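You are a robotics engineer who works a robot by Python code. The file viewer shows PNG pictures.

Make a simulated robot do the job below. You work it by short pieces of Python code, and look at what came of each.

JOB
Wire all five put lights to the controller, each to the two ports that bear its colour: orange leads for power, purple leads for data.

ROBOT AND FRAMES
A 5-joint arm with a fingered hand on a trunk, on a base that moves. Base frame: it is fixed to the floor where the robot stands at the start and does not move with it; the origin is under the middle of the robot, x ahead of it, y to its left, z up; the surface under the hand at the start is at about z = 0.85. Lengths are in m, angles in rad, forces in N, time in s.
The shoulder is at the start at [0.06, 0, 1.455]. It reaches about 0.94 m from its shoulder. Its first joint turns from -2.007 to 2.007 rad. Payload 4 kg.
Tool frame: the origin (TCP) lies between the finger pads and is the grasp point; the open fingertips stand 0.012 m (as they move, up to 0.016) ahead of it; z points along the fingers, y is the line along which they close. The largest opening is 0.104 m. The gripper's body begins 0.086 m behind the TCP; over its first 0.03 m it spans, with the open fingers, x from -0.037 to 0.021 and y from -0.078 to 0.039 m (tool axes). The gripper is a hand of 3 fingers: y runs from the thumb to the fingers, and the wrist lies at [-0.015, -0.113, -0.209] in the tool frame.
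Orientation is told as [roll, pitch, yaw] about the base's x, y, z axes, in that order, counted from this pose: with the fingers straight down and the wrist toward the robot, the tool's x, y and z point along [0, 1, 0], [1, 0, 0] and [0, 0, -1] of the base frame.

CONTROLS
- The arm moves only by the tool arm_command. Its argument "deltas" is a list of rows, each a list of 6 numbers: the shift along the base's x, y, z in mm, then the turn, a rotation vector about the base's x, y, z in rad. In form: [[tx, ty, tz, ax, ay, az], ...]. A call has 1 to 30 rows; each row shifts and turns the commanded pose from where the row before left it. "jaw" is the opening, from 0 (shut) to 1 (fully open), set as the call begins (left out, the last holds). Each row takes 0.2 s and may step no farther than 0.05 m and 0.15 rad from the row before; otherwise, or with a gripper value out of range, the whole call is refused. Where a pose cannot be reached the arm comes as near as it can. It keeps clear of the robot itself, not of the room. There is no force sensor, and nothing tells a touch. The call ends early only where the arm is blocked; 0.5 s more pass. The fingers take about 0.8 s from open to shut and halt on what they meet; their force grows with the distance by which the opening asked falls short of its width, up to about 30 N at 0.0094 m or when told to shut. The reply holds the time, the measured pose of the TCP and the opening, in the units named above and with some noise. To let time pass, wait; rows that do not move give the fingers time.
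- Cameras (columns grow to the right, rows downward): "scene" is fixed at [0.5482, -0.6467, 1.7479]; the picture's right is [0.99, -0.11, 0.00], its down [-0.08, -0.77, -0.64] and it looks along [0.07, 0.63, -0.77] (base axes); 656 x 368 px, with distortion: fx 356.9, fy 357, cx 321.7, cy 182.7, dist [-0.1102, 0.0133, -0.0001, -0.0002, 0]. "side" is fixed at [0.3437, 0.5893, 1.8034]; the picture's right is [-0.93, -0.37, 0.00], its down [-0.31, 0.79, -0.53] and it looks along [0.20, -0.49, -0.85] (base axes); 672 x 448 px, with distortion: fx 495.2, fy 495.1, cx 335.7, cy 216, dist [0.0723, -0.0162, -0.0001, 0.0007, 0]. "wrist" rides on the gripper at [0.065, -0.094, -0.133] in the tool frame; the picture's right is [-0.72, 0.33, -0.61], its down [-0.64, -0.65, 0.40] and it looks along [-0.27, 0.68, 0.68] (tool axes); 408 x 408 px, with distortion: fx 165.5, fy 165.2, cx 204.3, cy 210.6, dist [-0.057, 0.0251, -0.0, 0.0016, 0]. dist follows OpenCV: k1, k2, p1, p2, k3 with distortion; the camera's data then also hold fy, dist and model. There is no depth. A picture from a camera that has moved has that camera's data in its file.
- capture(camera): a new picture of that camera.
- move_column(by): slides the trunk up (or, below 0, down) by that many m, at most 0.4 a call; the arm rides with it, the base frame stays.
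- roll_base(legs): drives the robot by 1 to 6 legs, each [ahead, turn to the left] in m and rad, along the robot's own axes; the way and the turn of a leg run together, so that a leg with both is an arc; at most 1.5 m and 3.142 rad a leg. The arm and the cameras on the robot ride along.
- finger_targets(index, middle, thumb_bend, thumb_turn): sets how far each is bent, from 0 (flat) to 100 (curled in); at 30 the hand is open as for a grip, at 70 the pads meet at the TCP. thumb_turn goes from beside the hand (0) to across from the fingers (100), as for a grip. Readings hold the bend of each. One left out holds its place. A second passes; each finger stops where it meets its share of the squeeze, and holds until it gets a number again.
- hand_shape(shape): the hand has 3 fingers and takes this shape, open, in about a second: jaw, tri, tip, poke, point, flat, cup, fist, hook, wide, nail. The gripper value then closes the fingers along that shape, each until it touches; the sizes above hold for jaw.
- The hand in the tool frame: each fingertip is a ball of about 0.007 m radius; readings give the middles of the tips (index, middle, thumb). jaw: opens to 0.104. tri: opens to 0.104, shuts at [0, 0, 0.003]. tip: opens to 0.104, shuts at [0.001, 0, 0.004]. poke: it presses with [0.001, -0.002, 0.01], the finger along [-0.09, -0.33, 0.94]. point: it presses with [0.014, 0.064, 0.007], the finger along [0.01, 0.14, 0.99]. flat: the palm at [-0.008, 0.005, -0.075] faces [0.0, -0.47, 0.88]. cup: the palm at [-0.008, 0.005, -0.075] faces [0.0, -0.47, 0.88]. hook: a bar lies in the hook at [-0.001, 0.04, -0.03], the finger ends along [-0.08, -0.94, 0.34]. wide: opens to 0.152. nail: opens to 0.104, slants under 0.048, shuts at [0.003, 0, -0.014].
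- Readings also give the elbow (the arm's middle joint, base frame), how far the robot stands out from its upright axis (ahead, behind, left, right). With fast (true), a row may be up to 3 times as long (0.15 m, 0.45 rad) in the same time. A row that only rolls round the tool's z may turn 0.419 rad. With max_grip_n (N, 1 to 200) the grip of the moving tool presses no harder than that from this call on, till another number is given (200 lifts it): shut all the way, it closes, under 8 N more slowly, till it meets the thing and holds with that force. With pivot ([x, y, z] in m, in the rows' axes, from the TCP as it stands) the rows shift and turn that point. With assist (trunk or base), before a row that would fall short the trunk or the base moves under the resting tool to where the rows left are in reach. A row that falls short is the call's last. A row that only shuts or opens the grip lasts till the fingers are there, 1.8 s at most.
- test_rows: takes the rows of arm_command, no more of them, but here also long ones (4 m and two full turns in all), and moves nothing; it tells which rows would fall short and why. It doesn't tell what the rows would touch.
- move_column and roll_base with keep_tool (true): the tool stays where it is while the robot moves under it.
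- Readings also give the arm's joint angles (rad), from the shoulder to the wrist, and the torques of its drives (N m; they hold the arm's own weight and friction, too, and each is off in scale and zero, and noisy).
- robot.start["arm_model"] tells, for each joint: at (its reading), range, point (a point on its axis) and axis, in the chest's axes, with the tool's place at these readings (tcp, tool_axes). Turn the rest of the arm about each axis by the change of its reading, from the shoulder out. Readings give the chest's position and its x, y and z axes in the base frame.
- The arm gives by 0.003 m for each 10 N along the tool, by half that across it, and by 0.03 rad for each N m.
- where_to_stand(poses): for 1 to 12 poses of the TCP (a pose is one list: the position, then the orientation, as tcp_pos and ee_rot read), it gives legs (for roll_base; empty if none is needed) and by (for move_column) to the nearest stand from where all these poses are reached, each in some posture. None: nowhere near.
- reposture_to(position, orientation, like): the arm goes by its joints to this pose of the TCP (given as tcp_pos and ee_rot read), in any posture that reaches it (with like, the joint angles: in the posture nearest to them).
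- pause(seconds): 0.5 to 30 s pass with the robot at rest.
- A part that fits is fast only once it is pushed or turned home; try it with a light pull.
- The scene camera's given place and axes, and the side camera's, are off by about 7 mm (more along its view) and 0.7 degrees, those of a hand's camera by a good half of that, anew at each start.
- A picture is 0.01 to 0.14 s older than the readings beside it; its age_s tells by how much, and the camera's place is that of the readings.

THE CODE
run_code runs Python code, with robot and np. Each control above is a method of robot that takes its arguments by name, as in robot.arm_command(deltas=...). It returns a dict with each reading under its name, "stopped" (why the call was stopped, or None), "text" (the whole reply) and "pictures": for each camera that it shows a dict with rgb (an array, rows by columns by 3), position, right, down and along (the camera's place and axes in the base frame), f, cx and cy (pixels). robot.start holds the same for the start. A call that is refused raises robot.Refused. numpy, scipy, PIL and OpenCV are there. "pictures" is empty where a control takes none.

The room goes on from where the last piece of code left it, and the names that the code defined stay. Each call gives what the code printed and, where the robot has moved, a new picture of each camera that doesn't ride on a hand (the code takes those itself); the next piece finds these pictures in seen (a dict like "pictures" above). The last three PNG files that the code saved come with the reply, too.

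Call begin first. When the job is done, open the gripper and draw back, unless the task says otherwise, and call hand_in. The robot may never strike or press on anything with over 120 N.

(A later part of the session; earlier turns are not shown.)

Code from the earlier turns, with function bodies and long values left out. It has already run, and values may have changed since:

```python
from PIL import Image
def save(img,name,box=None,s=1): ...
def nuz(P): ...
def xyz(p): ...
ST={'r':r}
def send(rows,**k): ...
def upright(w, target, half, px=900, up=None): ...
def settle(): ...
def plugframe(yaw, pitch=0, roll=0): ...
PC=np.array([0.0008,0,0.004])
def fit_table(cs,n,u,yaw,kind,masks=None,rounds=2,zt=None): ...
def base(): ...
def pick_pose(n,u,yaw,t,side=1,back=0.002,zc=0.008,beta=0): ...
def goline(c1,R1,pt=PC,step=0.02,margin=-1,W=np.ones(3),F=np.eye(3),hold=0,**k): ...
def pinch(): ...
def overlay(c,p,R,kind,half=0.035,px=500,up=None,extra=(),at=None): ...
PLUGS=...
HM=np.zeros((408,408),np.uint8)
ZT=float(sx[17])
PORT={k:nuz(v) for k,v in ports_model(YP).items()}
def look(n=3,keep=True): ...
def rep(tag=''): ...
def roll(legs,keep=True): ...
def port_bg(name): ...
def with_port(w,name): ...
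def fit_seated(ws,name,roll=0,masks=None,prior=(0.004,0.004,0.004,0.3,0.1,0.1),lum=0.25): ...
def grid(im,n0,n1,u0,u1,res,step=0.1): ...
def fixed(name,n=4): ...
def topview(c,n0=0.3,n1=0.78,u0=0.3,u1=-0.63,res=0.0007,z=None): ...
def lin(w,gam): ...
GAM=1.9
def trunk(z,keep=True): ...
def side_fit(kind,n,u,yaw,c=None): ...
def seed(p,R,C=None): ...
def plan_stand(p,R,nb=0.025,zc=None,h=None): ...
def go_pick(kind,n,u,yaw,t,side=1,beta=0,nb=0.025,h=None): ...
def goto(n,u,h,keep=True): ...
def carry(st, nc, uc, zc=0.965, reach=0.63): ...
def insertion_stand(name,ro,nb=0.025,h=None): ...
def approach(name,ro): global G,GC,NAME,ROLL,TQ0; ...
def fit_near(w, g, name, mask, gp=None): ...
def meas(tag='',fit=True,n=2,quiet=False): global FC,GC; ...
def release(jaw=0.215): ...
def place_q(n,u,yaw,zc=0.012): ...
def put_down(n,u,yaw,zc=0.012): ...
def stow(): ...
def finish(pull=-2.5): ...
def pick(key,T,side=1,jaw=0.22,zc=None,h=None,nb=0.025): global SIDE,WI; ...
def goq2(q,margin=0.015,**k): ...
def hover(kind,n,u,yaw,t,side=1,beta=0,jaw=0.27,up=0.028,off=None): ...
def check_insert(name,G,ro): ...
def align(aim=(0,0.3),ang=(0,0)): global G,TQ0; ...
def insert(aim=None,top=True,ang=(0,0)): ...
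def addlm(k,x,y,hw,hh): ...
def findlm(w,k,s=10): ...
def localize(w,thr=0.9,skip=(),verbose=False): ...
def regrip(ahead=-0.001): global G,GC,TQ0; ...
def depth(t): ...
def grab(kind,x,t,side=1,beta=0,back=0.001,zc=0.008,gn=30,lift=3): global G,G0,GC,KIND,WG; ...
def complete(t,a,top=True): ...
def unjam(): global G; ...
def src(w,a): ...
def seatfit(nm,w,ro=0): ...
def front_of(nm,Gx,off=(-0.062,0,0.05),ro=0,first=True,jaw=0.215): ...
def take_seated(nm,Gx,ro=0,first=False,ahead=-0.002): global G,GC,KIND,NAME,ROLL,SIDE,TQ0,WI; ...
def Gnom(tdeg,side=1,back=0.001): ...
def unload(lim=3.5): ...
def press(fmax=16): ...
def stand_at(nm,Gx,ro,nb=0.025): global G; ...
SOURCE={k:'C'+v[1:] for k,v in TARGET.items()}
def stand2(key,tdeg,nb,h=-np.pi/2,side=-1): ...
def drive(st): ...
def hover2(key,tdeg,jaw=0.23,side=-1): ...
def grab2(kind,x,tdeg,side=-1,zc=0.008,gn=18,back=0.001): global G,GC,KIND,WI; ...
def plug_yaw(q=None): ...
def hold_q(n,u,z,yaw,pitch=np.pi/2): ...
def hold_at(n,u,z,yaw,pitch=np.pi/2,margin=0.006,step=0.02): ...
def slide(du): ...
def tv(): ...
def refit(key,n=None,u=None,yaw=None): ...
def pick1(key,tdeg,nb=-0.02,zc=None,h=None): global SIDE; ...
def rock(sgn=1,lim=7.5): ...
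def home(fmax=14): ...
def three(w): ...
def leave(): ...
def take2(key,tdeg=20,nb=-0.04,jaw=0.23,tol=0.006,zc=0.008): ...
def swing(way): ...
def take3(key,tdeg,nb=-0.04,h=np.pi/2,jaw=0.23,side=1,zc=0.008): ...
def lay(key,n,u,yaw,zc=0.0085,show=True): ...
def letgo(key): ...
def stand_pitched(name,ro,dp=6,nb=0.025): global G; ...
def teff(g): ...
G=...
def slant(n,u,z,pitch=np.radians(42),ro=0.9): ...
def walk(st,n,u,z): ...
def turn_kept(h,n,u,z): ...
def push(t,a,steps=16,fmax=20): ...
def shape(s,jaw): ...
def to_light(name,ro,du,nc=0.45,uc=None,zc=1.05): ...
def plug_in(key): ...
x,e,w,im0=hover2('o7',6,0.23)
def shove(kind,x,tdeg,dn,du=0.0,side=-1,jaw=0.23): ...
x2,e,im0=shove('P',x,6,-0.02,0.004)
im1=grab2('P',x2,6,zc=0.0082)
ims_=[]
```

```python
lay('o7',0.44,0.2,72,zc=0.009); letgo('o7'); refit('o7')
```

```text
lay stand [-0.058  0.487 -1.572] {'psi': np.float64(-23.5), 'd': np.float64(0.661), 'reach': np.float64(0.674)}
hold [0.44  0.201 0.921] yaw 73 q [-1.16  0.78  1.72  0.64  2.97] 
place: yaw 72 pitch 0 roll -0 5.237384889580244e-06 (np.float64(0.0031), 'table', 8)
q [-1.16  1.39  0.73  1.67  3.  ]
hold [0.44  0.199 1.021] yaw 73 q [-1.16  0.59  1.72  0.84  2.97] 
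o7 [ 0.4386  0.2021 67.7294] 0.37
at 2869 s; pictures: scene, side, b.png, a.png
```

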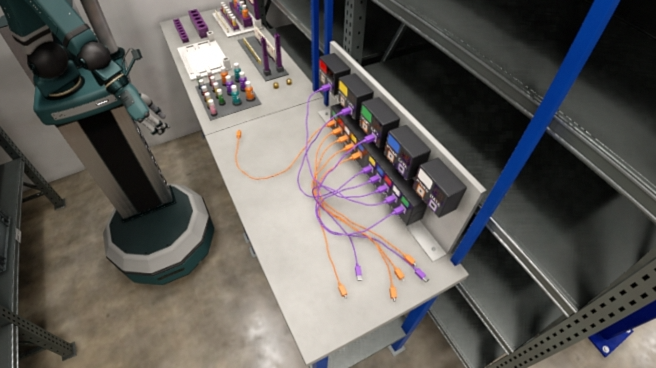

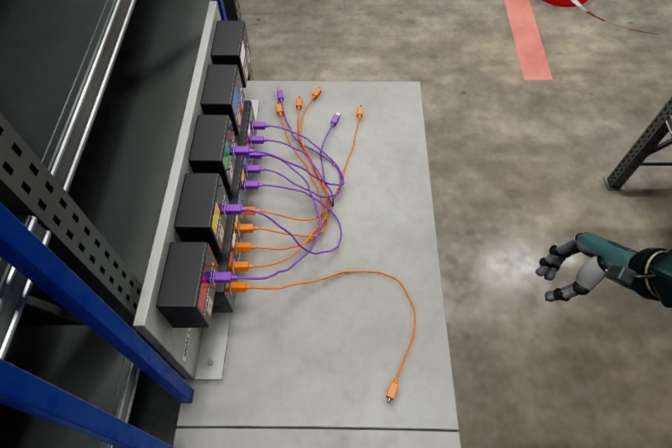

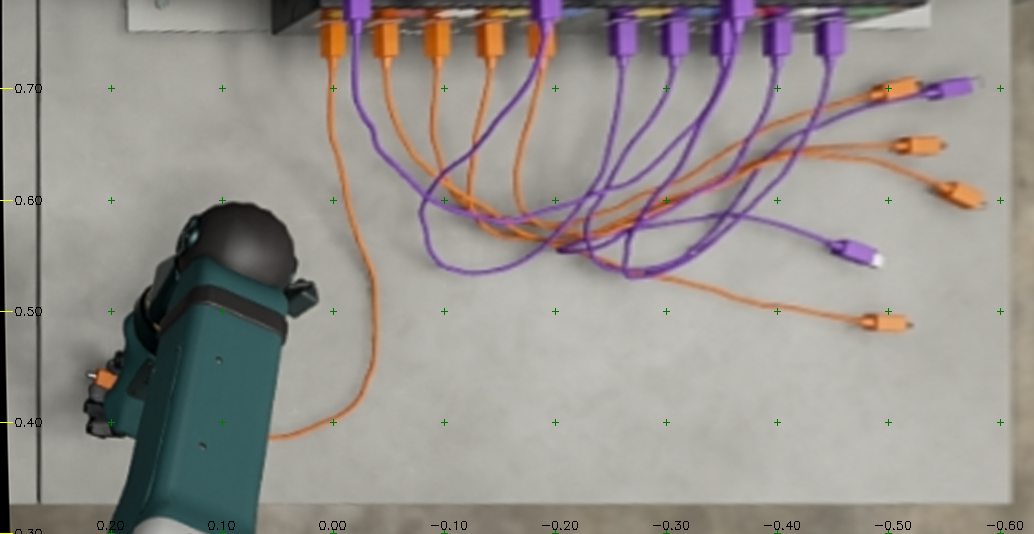

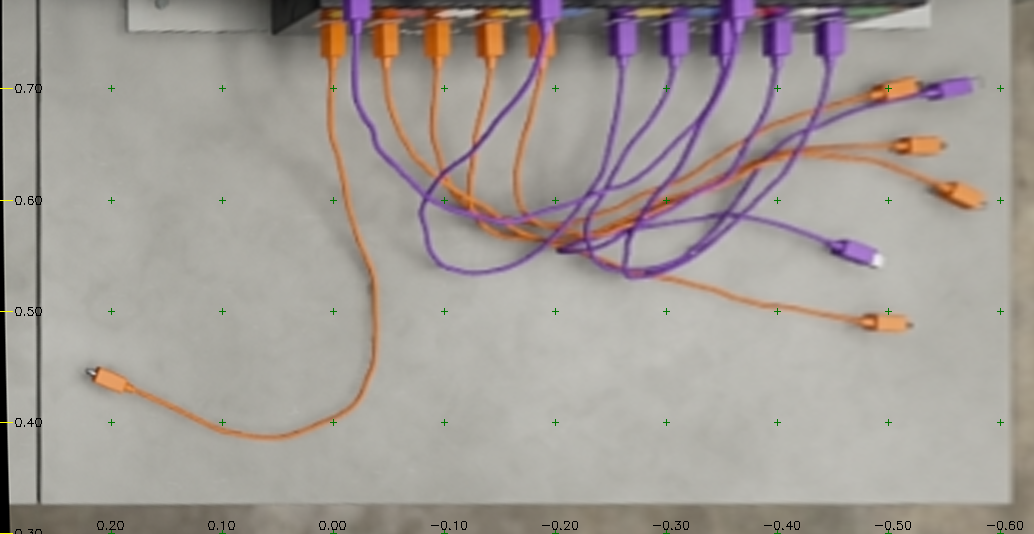

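```python
shape('tip',0.22)
pick1('o7',56,nb=-0.04,zc=0.0078); print(teff(G))
r12=np.radians(12); st,info=stand_pitched('LP_green',r12,5)
im_=np.array(Image.open('a.png')); save(im_,'d.png')
```

```text
[-0.04  -0.073  0.45 ] {'psi': np.float64(25.5), 'd': np.float64(0.275), 'reach': np.float64(0.367)}
base [-0.04  -0.079  0.41 ]
stand [-0.04  -0.073  0.45 ] {'psi': np.float64(25.5), 'd': np.float64(0.275), 'reach': np.float64(0.367)}
base [-0.04  -0.079  0.41 ]
hover fit [0.4382 0.2008] 67.1 0.29
down [ 1.3  0.4 -0.4] dtq [-0.1  0.2 -0.4  0.1  0.1] rot err [0.5 0.  1.3]
closed pinch [0.4382 0.2006 0.8583] w 0.0112 tips [0.0009, 0.0109, 0.0037] [0.0015, -0.0132, 0.0026] tq [ -0.46 -16.95  -0.42  -1.15   0.1 ]
closed fit [0.8 1.8] 1.8 0.4
G0 vs pinch [ 2.1  0.2 -2. ]
lifted pinch [0.4369 0.2021 0.8897] w 0.0105 tips [0.0009, 0.0109, 0.0037] [0.0003, -0.0128, 0.0036] tq [  0.2  -16.43  -0.37  -1.12   0.09]
lift fit [ 0.6 -0.3 -0.2  0.3  1.5 -2.3] 0.49
(np.float64(57.91351347931623), np.float64(1.5337363330347409))
insert stand [ 0.025  0.281 -0.45 ] {'psi': np.float64(-35.4), 'd': np.float64(0.563), 'reach': np.float64(0.563)} (np.float64(0.0172), 'lights', 8)
at 2896 s; pictures: scene, side, a.png, d.png
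```

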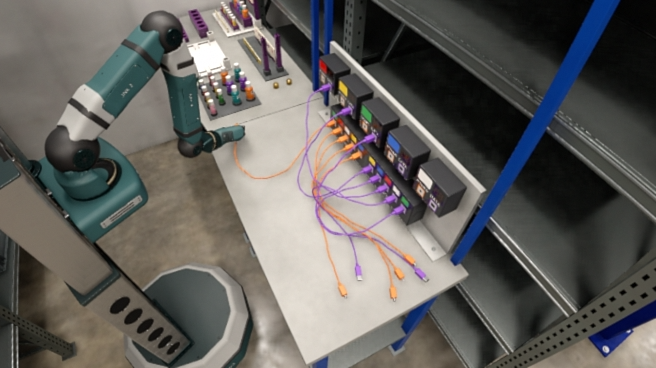

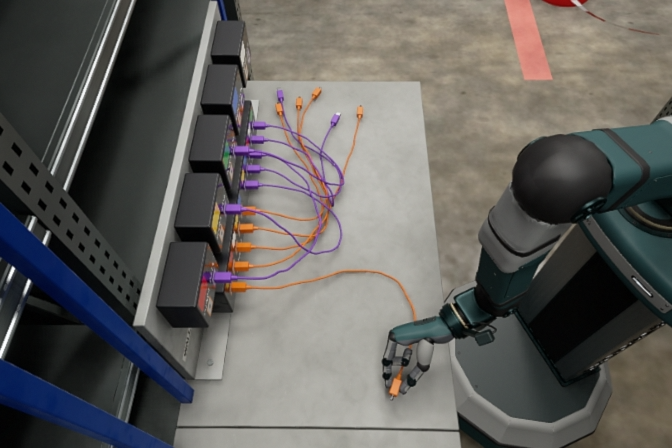

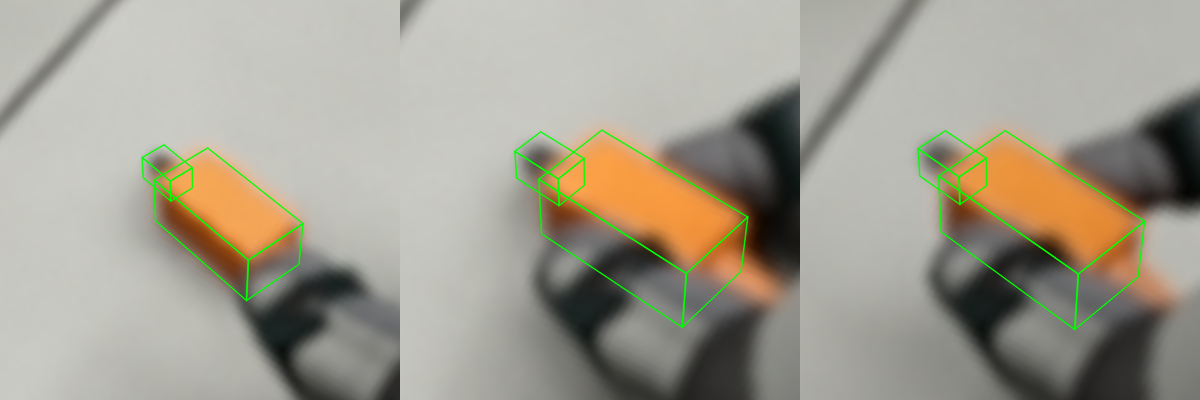

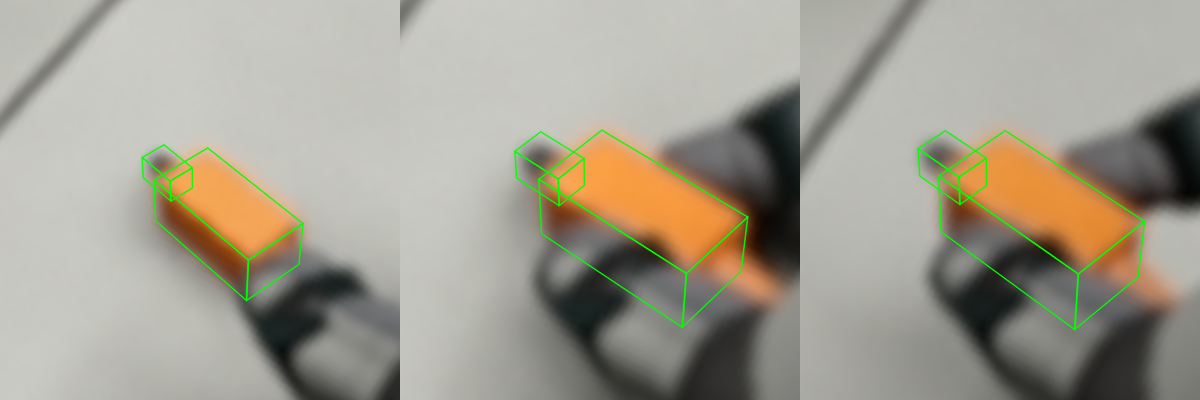

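```python
to_light('LP_green',r12,0.45,nc=0.44,uc=-0.03,zc=1.06)
```

```text
carry -0.03 -0.03 -0.03
base [ 0.027  0.293 -0.354] t 2959.5
final q [ 0.2745  0.8996  1.452  -0.2396  1.3584] err 0.0 [-2.4  0.1 -0.2] clear (np.float64(0.0507), 'lights', 5) cam n [ 0.6503 -0.0782  1.197 ]
far tip [-23.2, 0.9, 2.7] ang [1.2, 3.1, 5.0] F [0.9, -0.1, -0.3] fit [0.3, -0.2, 0.2, -1.7, -2.9, 2.0] 0.34 np 16 0.1
[55.   0.7]
at 2966 s; pictures: scene, side, a.png
```

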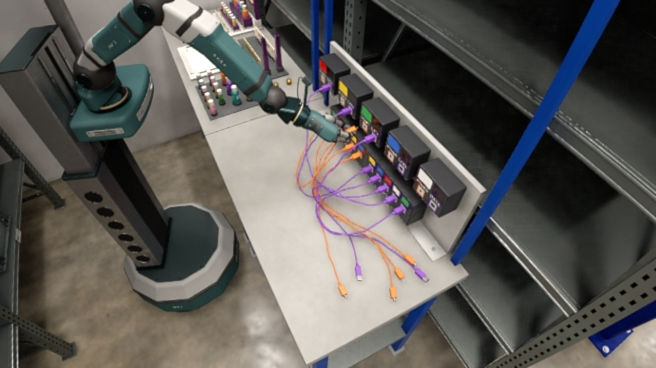

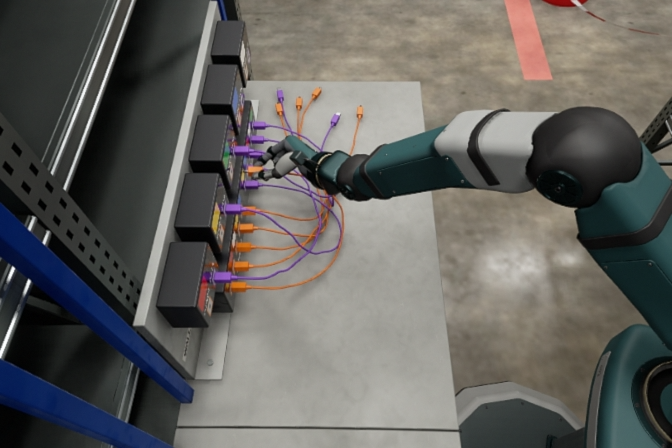

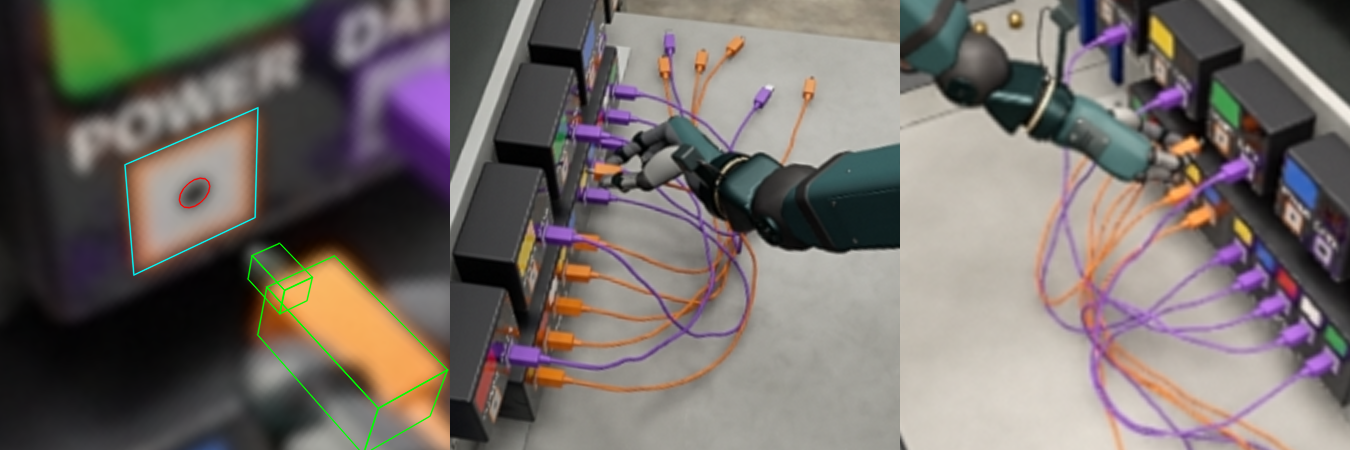

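```python
print(plug_in('o7'))
```

```text
8mm tip [-9.4, -0.3, 0.4] ang [0.8, 1.0, 8.8] F [-0.4, 0.6, 0.8] fit [-0.2, 0.1, -0.1, -0.6, -1.0, 0.7] 0.34 np 10 0.1
4mm tip [-4.8, 0.3, 1.6] ang [2.3, 3.4, 9.1] F [0.3, 0.5, 0.5] fit [-0.4, 0.1, 0.1, -0.5, -3.1, 2.4] 0.45 np 11 0.15
adj tip [-3.0, -0.1, 0.7] ang [0.2, 3.6, 10.8] F [-1.3, 1.6, 1.4] fit [0.1, 0.0, 0.1, 1.1, -3.7, 0.3] 0.44 np 11 0.15
clear (np.float64(0.0662), 'lights', 5)
push tip [-0.9, -0.1, 1.1] ang [-0.1, 3.1, 11.4] F [0.4, 0.4, 0.8] fit [-0.2, 0.2, -0.1, 0.3, 0.7, -0.2] 0.51 np 11 0.2
push tip [-0.2, -0.3, 0.7] ang [-0.8, 2.6, 11.2] F [3.5, -0.8, -0.4] fit [-0.4, 0.1, 0.0, 0.1, 1.1, -1.0] 0.53 np 11 0.18
push tip [0.8, -0.5, 1.0] ang [-1.0, 2.9, 11.6] F [4.6, -0.4, -0.7] fit [-1.0, 0.1, -0.1, 0.4, 0.7, -1.2] 0.53 np 11 0.18
push tip [1.6, -0.5, 1.0] ang [-0.4, 1.6, 11.1] F [7.8, -0.3, -0.9] fit [-1.2, 0.1, -0.2, -0.3, 2.0, -0.9] 0.54 np 9 0.18
push tip [2.8, -0.5, 0.7] ang [0.8, 0.4, 11.2] F [6.2, 1.8, 1.0] fit [-1.5, 0.2, -0.2, -0.2, 3.4, -0.0] 0.57 np 10 0.17
push tip [3.3, -0.6, 0.4] ang [0.1, -0.8, 11.3] F [9.0, 2.0, 0.8] fit [-2.0, 0.2, -0.2, -0.4, 4.6, -0.7] 0.48 np 9 0.16
push tip [3.9, -0.5, 0.9] ang [0.5, 1.0, 11.1] F [8.9, 3.6, 1.5] fit [-2.0, 0.1, -0.1, -0.7, 2.9, 0.0] 0.61 np 9 0.15
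push tip [7.7, -0.2, 0.1] ang [0.8, -0.6, 12.3] F [10.3, 0.8, -0.7] fit [-1.8, -0.1, -0.1, 0.3, 4.4, -0.1] 0.50 np 3 0.08
in
press tip [8.1, -0.2, -0.2] ang [0.9, -1.2, 12.5] F [10.0, 1.1, 1.3] fit [-2.0, 0.0, -0.1, 0.4, 4.9, -0.2] 0.47 np 6 0.11
press tip [8.1, 0.0, 0.1] ang [0.7, -1.1, 12.9] F [12.9, 1.6, 1.5] fit [-2.2, 0.0, -0.1, 0.7, 4.7, -0.3] 0.48 np 7 0.17
press tip [8.0, -0.1, 0.3] ang [0.6, -1.2, 12.4] F [16.6, 1.0, -0.0] fit [-3.0, 0.2, -0.3, -0.1, 4.7, -0.3] 0.44 np 6 0.17
pulled [-3.8  0.9  0.3] tip [ 7.8 -0.4  0.7] held
pressed [12.1  0.2 -1.7] [7.8 0.3 0.4] [ 1.  -1.6 11.1]
unloaded [ 3.2  0.6 -0.9]
seated LP_green [-0.7 -0.5  0.  -1.3 -0.5 -1.8] 0.42
True
at 3001 s; pictures: scene, side, c.png, a.png, b.png
```

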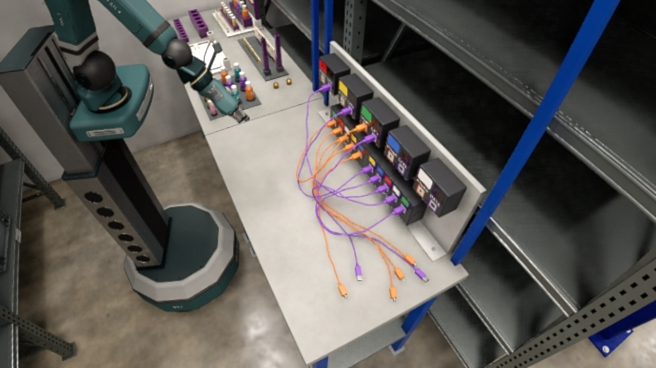

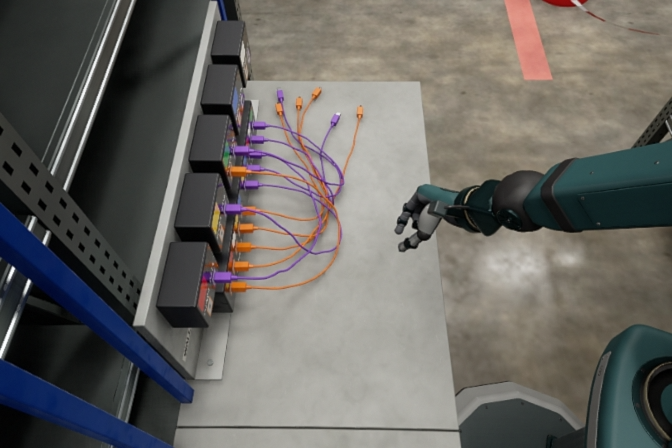

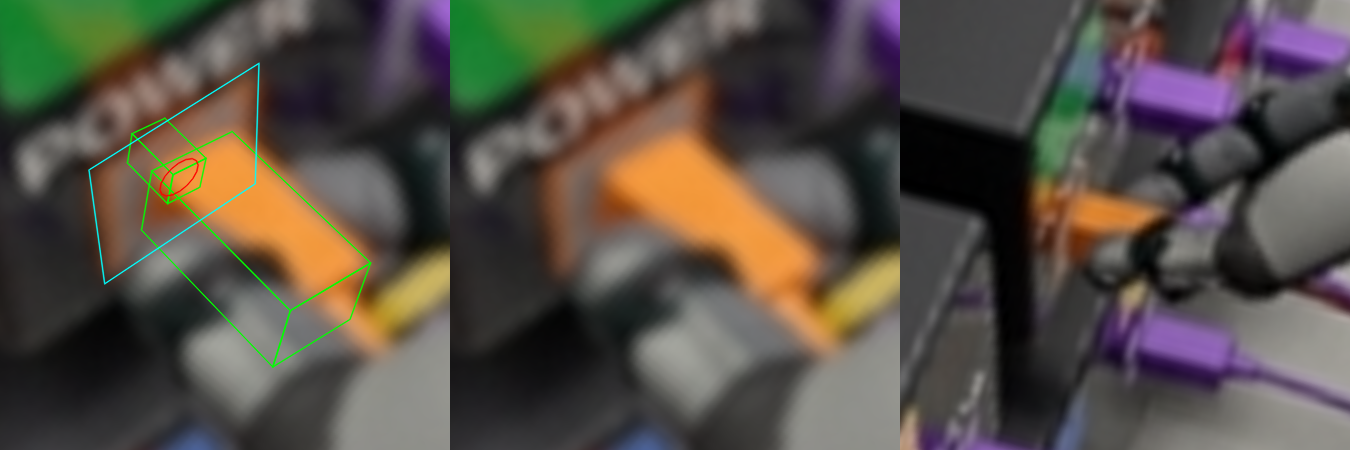

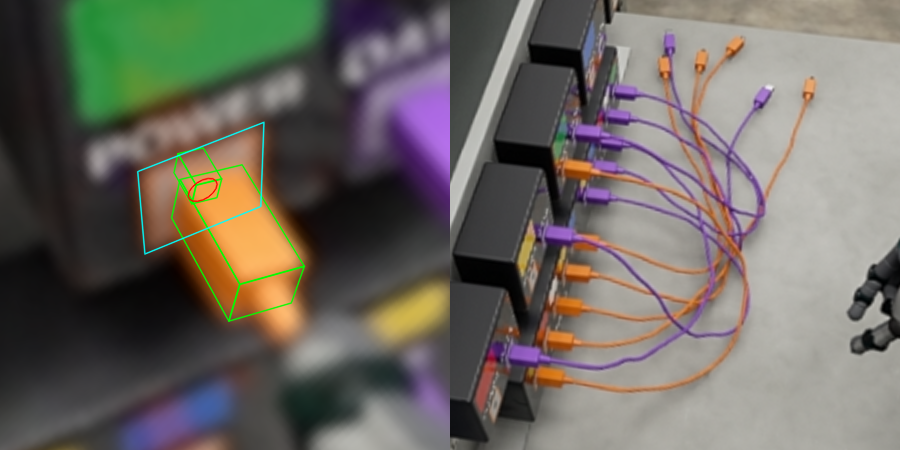

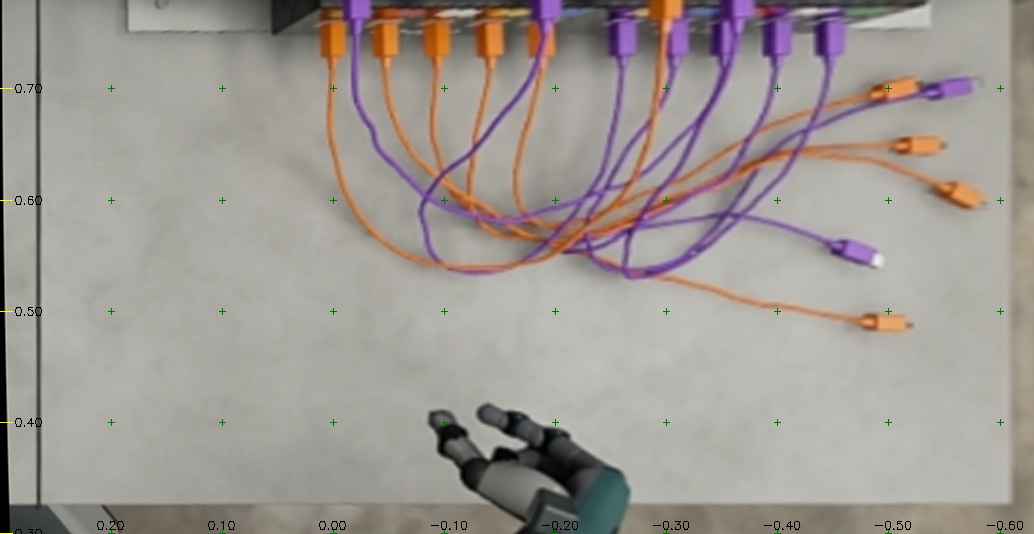

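```python
shape('jaw',0.24); refit('o6',0.489,-0.495,-92)
take2('o6',7,-0.06,jaw=0.24,zc=0.0084); print(ST['r']['fingertips'])
```

```text
o6 [  0.4898  -0.4939 -95.0126] 0.37
o6 [  0.4898  -0.4939 -95.0126] 0.37
stand [-0.06  -0.301 -1.571] {'psi': np.float64(-14.2), 'd': np.float64(0.452), 'reach': np.float64(0.471)} (np.float64(-0.0016), 'table', 8)
base [-0.059 -0.305 -1.571]
hover fit [ 0.489  -0.4931] -96.0 0.55
down [-0.5  0.6 -1. ] dtq [ 0.3  1.2  0.2  0.3 -0. ] rot err [ 0.7 -0.2  0.5]
closed pinch [ 0.4885 -0.4909  0.8582] w 0.0107 tips [0.0059, 0.011, 0.0046] [0.0009, -0.0134, 0.0028] tq [ -0.17 -17.81  -3.13  -0.35   0.14]
lifted pinch [ 0.4904 -0.4895  0.8877] w 0.0101 tips [0.0076, 0.0104, 0.003] [0.001, -0.0141, 0.0028] tq [  0.31 -18.91  -4.35  -0.72   0.1 ]
[[0.0076, 0.0104, 0.003], [-0.0107, 0.0106, 0.0036], [0.001, -0.0141, 0.0028]]
at 3032 s; pictures: scene, side, a.png
```

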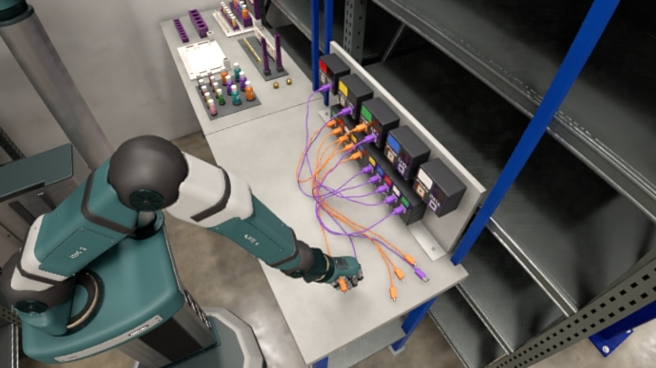

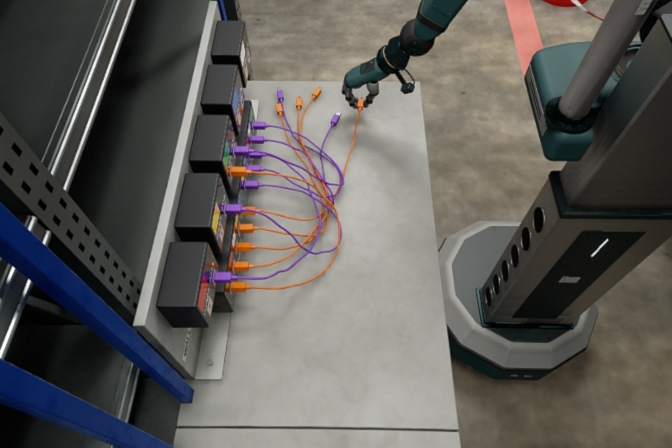

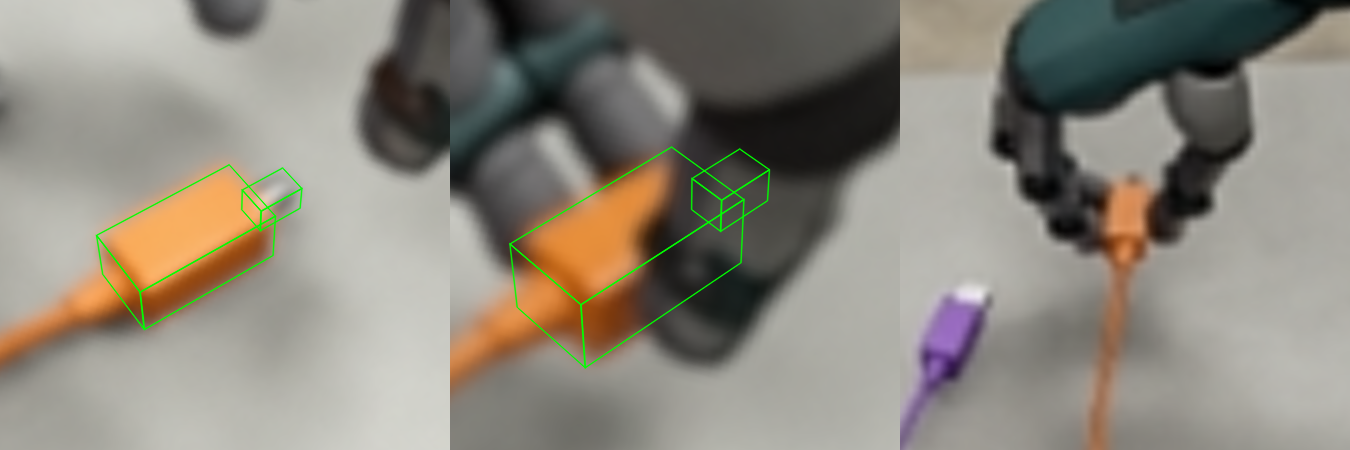

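```python
def arc(key,heads,R=0.505,z=0.93,lead=0.31,every=2,yawoff=lambda h:np.interp(h,[150,200,240],[-45,-15,0])):
    ex=PORT[SOURCE[key]]-[0.041,0,0]; ims=[]
    for i,h in enumerate(heads):
        n=ex[0]+R*np.cos(np.radians(h)); u=ex[1]+R*np.sin(np.radians(h)); du=u-nuz(pinch())[1]
        if du>0.03: slide(du)
        hold_at(n,u,z,h+yawoff(h))
        d=u+lead-base()[1]
        if i==0 and abs(d)>0.03: assert not roll([[d*np.sign(base()[2]),0]],keep=True)['stopped']
        if i%every==every-1 or i==len(heads)-1: ims.append(tv())
    return ims
def sheet(ims,name='b.png'):
    ims=list(ims)
    while len(ims)%2: ims.append(0*ims[0])
    save(np.vstack([np.hstack(ims[i:i+2]) for i in range(0,len(ims),2)]),name)
ims_=arc('o6',[240,230,220,210,199,188,177,166,156,148],z=0.925,every=3)
hold_at(0.33,0.235,0.94,-278); ims_.append(tv()); hold_at(0.41,0.195,0.92,-287); ims_.append(tv()); sheet(ims_)
```

```text
base [-0.061 -0.266 -1.571] pinch [ 0.489 -0.451  0.887] 
hold [ 0.454 -0.451  0.924] yaw -120 q [-1.29  0.89  1.48  0.77  0.17] 
base [-0.06  -0.09  -1.573] pinch [ 0.452 -0.401  0.925] 
hold [ 0.382 -0.399  0.926] yaw -134 q [-1.01  0.85  1.57  0.73  0.13] 
base [-0.059 -0.028 -1.572] pinch [ 0.383 -0.338  0.925] 
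hold [ 0.318 -0.338  0.925] yaw -148 q [-0.93  0.73  1.82  0.59  0.29] 
base [-0.06   0.044 -1.571] pinch [ 0.319 -0.266  0.925] 
hold [ 0.267 -0.265  0.925] yaw -161 q [-0.84  0.65  1.99  0.51  0.44] 
base [-0.06   0.13  -1.573] pinch [ 0.267 -0.18   0.925] 
hold [ 0.227 -0.178  0.925] yaw -177 q [-0.77  0.58  2.13  0.43  0.63] 
base [-0.06   0.226 -1.577] pinch [ 0.226 -0.083  0.924] 
hold [ 0.205 -0.083  0.926] yaw 166 q [-0.71  0.54  2.22  0.39  0.88] 
base [-0.058  0.321 -1.574] pinch [0.207 0.012 0.927] 
hold [0.2   0.013 0.925] yaw 148 q [-0.7   0.52  2.28  0.35  1.18] 
base [-0.058  0.414 -1.573] pinch [0.203 0.106 0.924] 
hold [0.213 0.108 0.926] yaw 131 q [-0.74  0.51  2.29  0.34  1.52] 
base [-0.057  0.499 -1.573] pinch [0.214 0.193 0.926] 
hold [0.244 0.192 0.924] yaw 115 q [-0.81  0.53  2.26  0.36  1.87] 
base [-0.058  0.562 -1.573] pinch [0.244 0.254 0.924] 
hold [0.276 0.255 0.926] yaw 103 q [-0.89  0.55  2.2   0.39  2.16] 
hold [0.331 0.235 0.941] yaw 82 q [-0.96  0.6   2.02  0.52  2.59] 
hold [0.411 0.195 0.919] yaw 73 q [-1.    0.81  1.67  0.66  2.79]
at 3066 s; pictures: scene, side, b.png
```

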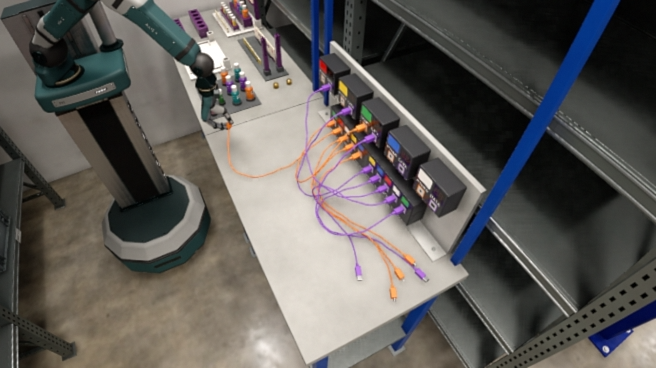

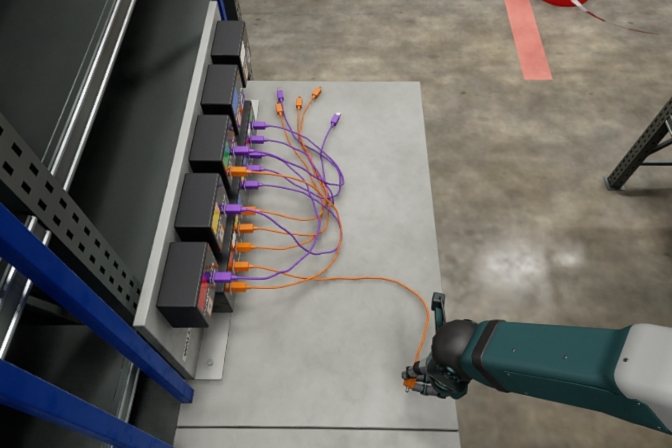

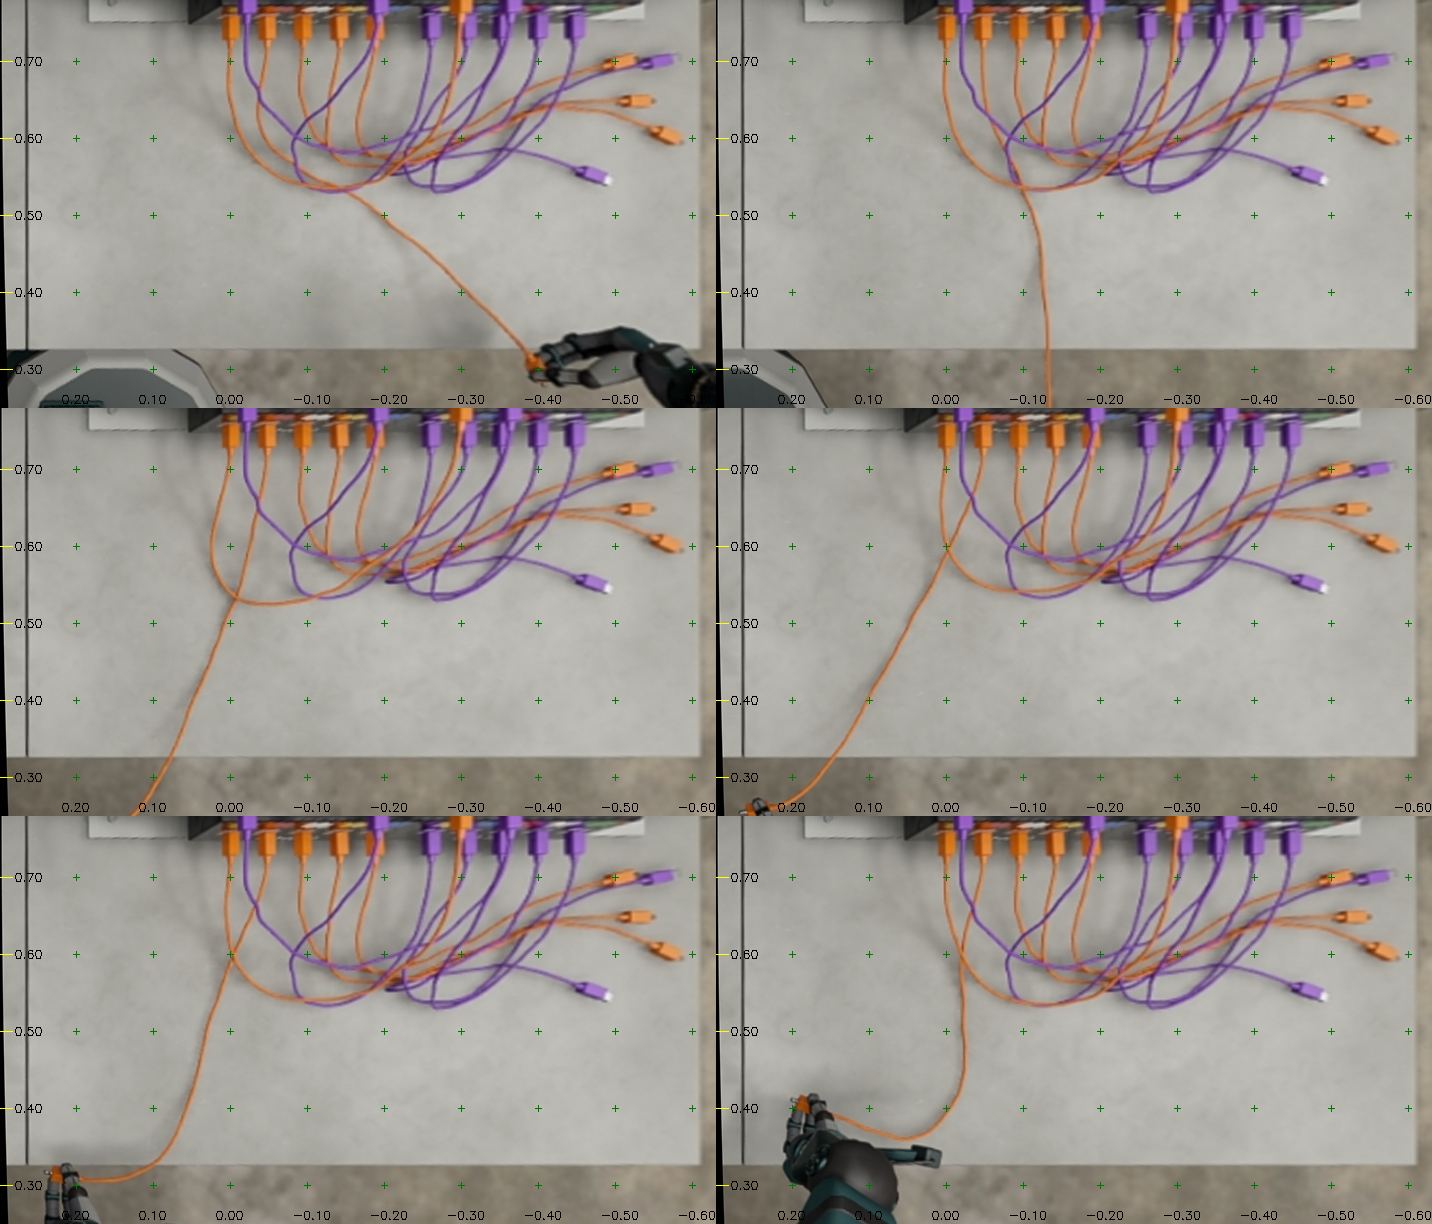

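```python
lay('o6',0.44,0.185,72,zc=0.0085); letgo('o6'); refit('o6'); save(np.array(Image.open('a.png')),'b.png')
kd,n_,u_,y_=PLUGS['o6']
if abs(n_-0.44)<0.01 and abs(u_-0.185)<0.01 and abs(y_-72)<15:
    shape('tip',0.22); pick1('o6',56,nb=-0.04,zc=0.0078); print(teff(G)); st,info=stand_pitched('LP_red',r12,4)
```

```text
lay stand [-0.058  0.492 -1.573] {'psi': np.float64(-25.6), 'd': np.float64(0.67), 'reach': np.float64(0.683)}
hold [0.441 0.183 0.921] yaw 72 q [-1.13  0.8   1.68  0.66  2.94] 
place: yaw 72 pitch -0 roll 0 1.1542113651382475e-07 (np.float64(0.0034), 'table', 8)
q [-1.13  1.45  0.63  1.73  2.97]
hold [0.439 0.184 1.022] yaw 71 q [-1.13  0.61  1.68  0.86  2.95] 
o6 [ 0.4402  0.1861 59.9695] 0.33
[-0.04 -0.02  0.45] {'psi': np.float64(17.7), 'd': np.float64(0.246), 'reach': np.float64(0.345)}
base [-0.041 -0.02   0.425]
stand [-0.04 -0.02  0.45] {'psi': np.float64(17.7), 'd': np.float64(0.246), 'reach': np.float64(0.345)}
base [-0.041 -0.02   0.425]
hover fit [0.441  0.1851] 59.6 0.29
down [-1.4 -1.1  1.3] dtq [-0.1  1.  -0.1  0.2 -0. ] rot err [0.1 0.  0.1]
closed pinch [0.4386 0.1834 0.8599] w 0.0106 tips [0.0009, 0.0119, 0.0044] [0.0007, -0.0125, 0.0032] tq [ -0.2  -15.87   0.77  -0.96   0.1 ]
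closed fit [-0.1  0.5] 0.7 0.36
G0 vs pinch [ 3.3 -0.4 -2.3]
lifted pinch [0.4383 0.183  0.8869] w 0.0106 tips [0.0009, 0.0119, 0.0044] [0.0005, -0.0117, 0.0031] tq [ -0.08 -15.67   0.41  -1.14   0.05]
lift fit [ 0.2 -0.1 -0.3 -0.3  1.7 -1.4] 0.46
(np.float64(57.7675933040485), np.float64(0.8474984980608845))
insert stand [ 0.025  0.565 -0.45 ] {'psi': np.float64(-36.2), 'd': np.float64(0.568), 'reach': np.float64(0.568)} (np.float64(0.0175), 'lights', 8)
at 3114 s; pictures: scene, side, b.png, a.png
```

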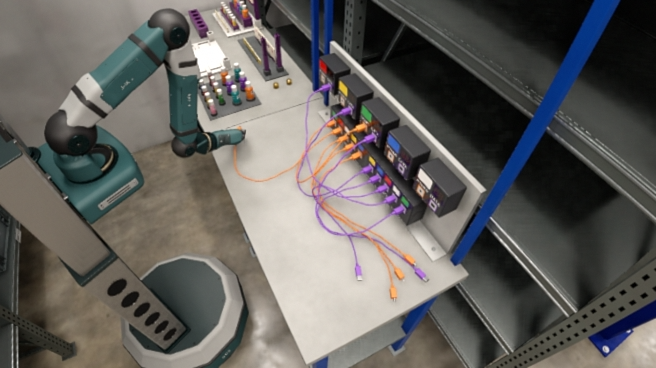

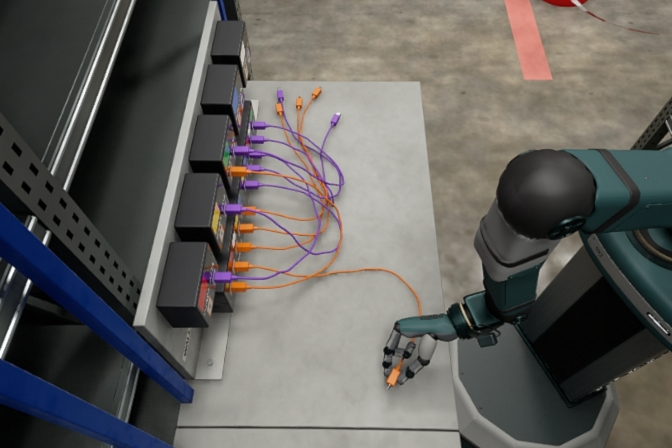

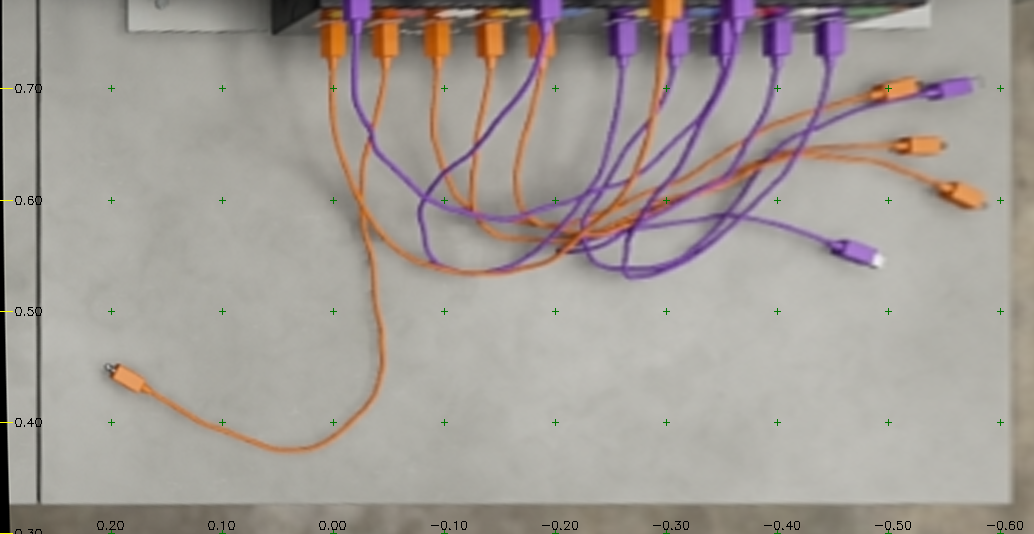

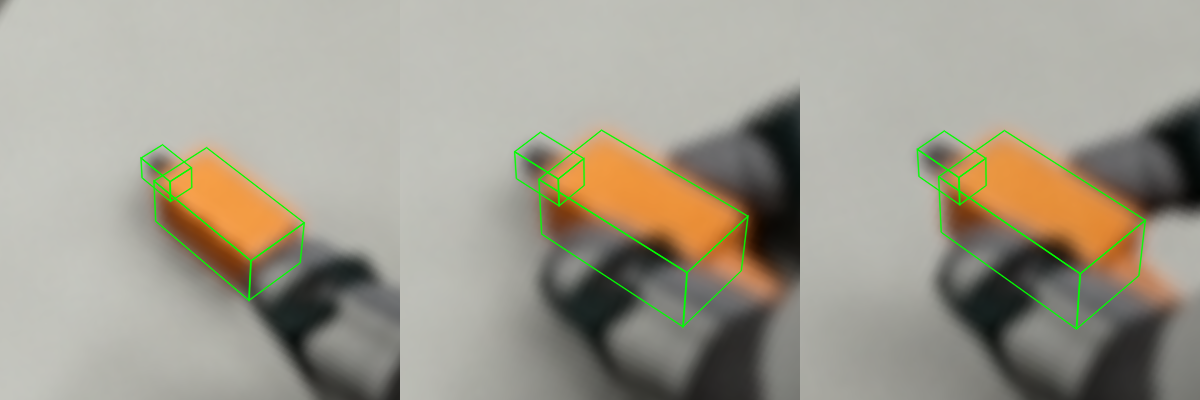

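```python
to_light('LP_red',r12,0.45,nc=0.46,uc=0.15,zc=1.05)
```

```text
carry 0.15 0.15 0.15
base [ 0.029  0.57  -0.361] t 3180.3
final q [ 0.276   0.8977  1.4437 -0.2143  1.3722] err 0.0 [-1.7  0.1 -0.1] clear (np.float64(0.0516), 'lights', 5) cam n [0.6515 0.1915 1.1993]
far tip [-21.5, -1.7, 0.1] ang [-3.1, 3.7, 6.9] F [1.0, 0.3, -0.3] fit [1.6, -0.4, 0.3, -0.3, -4.3, -2.4] 0.62 np 8 0.12
[53.4  3. ]
at 3187 s; pictures: scene, side, a.png
```

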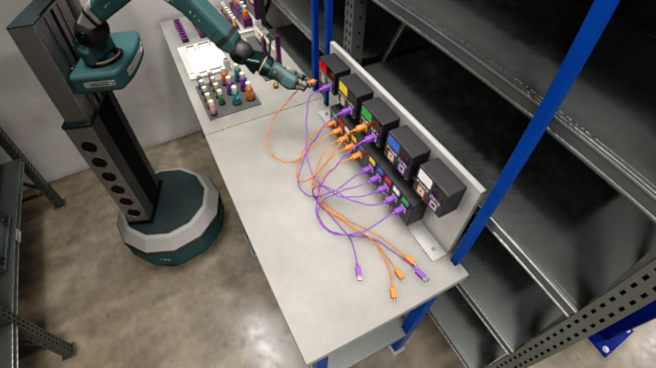

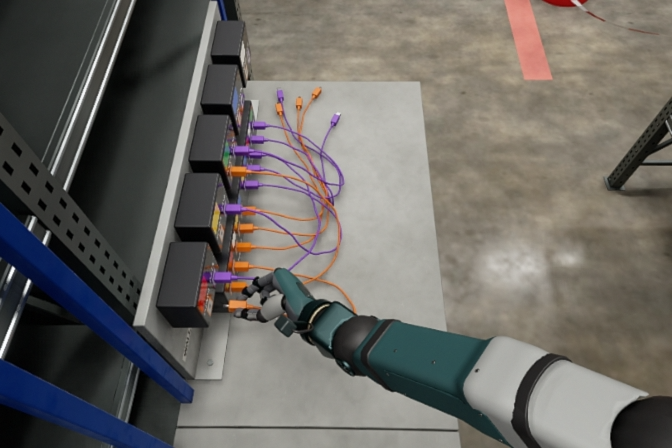

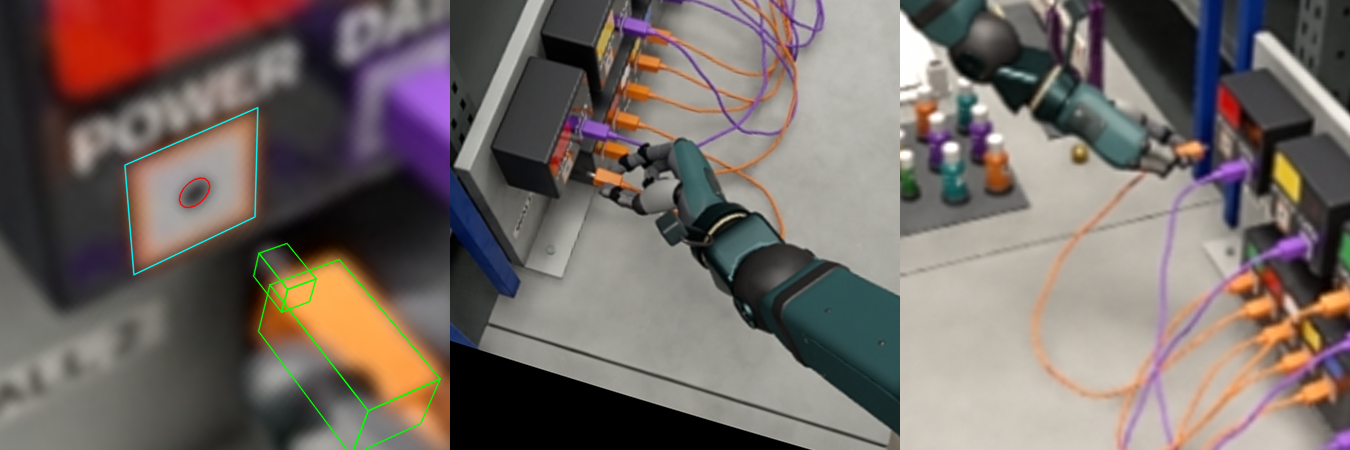

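```python
print(plug_in('o6'))
```

```text
8mm tip [-9.8, -0.2, 0.7] ang [0.6, 0.2, 4.6] F [2.6, -0.7, -1.2] fit [-0.2, -0.1, 0.0, -0.5, -0.0, 0.8] 0.35 np 4 0.19
4mm tip [-4.9, 1.3, 1.2] ang [1.3, 0.2, 5.1] F [-0.3, 0.4, 0.5] fit [-0.3, -0.2, 0.1, -0.6, -0.1, 1.4] 0.33 np 4 0.17
adj tip [-4.1, -0.6, -0.4] ang [1.2, 0.3, 4.8] F [-0.1, 0.3, 0.3] fit [-0.3, -0.2, 0.1, -0.8, -0.1, 1.4] 0.34 np 4 0.21
adj tip [-3.7, 0.4, 0.5] ang [1.2, 0.1, 5.0] F [1.5, -1.1, -0.5] fit [-0.2, -0.2, 0.1, -0.7, 0.0, 1.3] 0.31 np 4 0.18
clear (np.float64(0.0668), 'lights', 5)
push tip [-1.3, 0.3, 0.3] ang [1.8, 0.6, 4.6] F [-0.5, -0.4, 0.3] fit [-0.1, -0.1, -0.0, -0.4, -0.5, 0.5] 0.33 np 4 0.21
push tip [0.3, -0.1, 0.2] ang [-0.8, -1.4, 6.9] F [-0.0, 1.6, 0.7] fit [-0.2, -0.0, -0.1, 1.6, 1.5, -2.2] 0.34 np 4 0.17
push tip [0.5, -0.7, -0.1] ang [-0.4, -2.4, 6.8] F [3.2, 0.3, -0.1] fit [-1.0, -0.5, 0.2, 1.5, 2.5, -1.9] 0.44 np 4 0.19
push tip [1.4, -0.5, 0.0] ang [-0.3, -2.0, 6.6] F [1.7, 2.5, 1.6] fit [-1.2, -0.5, 0.2, 1.3, 2.1, -1.7] 0.44 np 4 0.15
push tip [2.2, -0.7, 0.2] ang [0.9, -1.0, 6.0] F [5.3, 1.4, 0.2] fit [-1.5, -0.4, 0.1, 0.5, 1.2, -0.5] 0.37 np 4 0.2
push tip [2.9, -0.8, -0.3] ang [1.5, -2.2, 6.2] F [6.7, 2.4, 0.4] fit [-2.2, -0.2, 0.0, 0.0, 2.4, 0.3] 0.38 np 3 0.17
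push tip [3.8, -1.0, -0.7] ang [2.4, -1.5, 5.4] F [10.3, 2.4, -0.9] fit [-2.6, -0.1, 0.0, -0.8, 1.7, 1.3] 0.38 np 3 0.13
push tip [4.1, -0.8, -0.7] ang [2.6, -0.3, 5.5] F [10.1, 4.5, -0.3] fit [-2.8, -0.2, 0.0, -0.7, 0.6, 1.6] 0.35 np 3 0.13
push tip [7.3, -0.1, 0.0] ang [1.5, 0.3, 6.6] F [7.9, 4.4, 0.1] fit [-2.2, -0.5, 0.2, 0.1, -0.0, 0.5] 0.40 np 3 0.1
in
press tip [8.2, -0.7, -0.8] ang [1.3, -1.6, 7.0] F [9.4, 4.7, -1.1] fit [-2.4, -0.6, 0.2, 0.4, 2.0, -0.0] 0.42 np 3 0.16
press tip [8.1, -0.6, -0.5] ang [1.4, -1.2, 7.2] F [15.1, 3.3, -1.5] fit [-2.8, -0.4, 0.2, 0.6, 1.6, 0.1] 0.39 np 3 0.16
pulled [-6.1  2.7 -0.7] tip [ 8.3 -0.8 -0.5] held
pressed [15.   5.4 -1.7] [ 8.2 -0.8 -0.9] [-0.4 -1.8  5.9]
unloaded [ 2.3  3.9 -0.7]
seated LP_red [-1.1 -0.2 -0.  -9.6 -1.4 -0.9] 0.39
True
at 3229 s; pictures: scene, side, c.png, a.png, b.png
```

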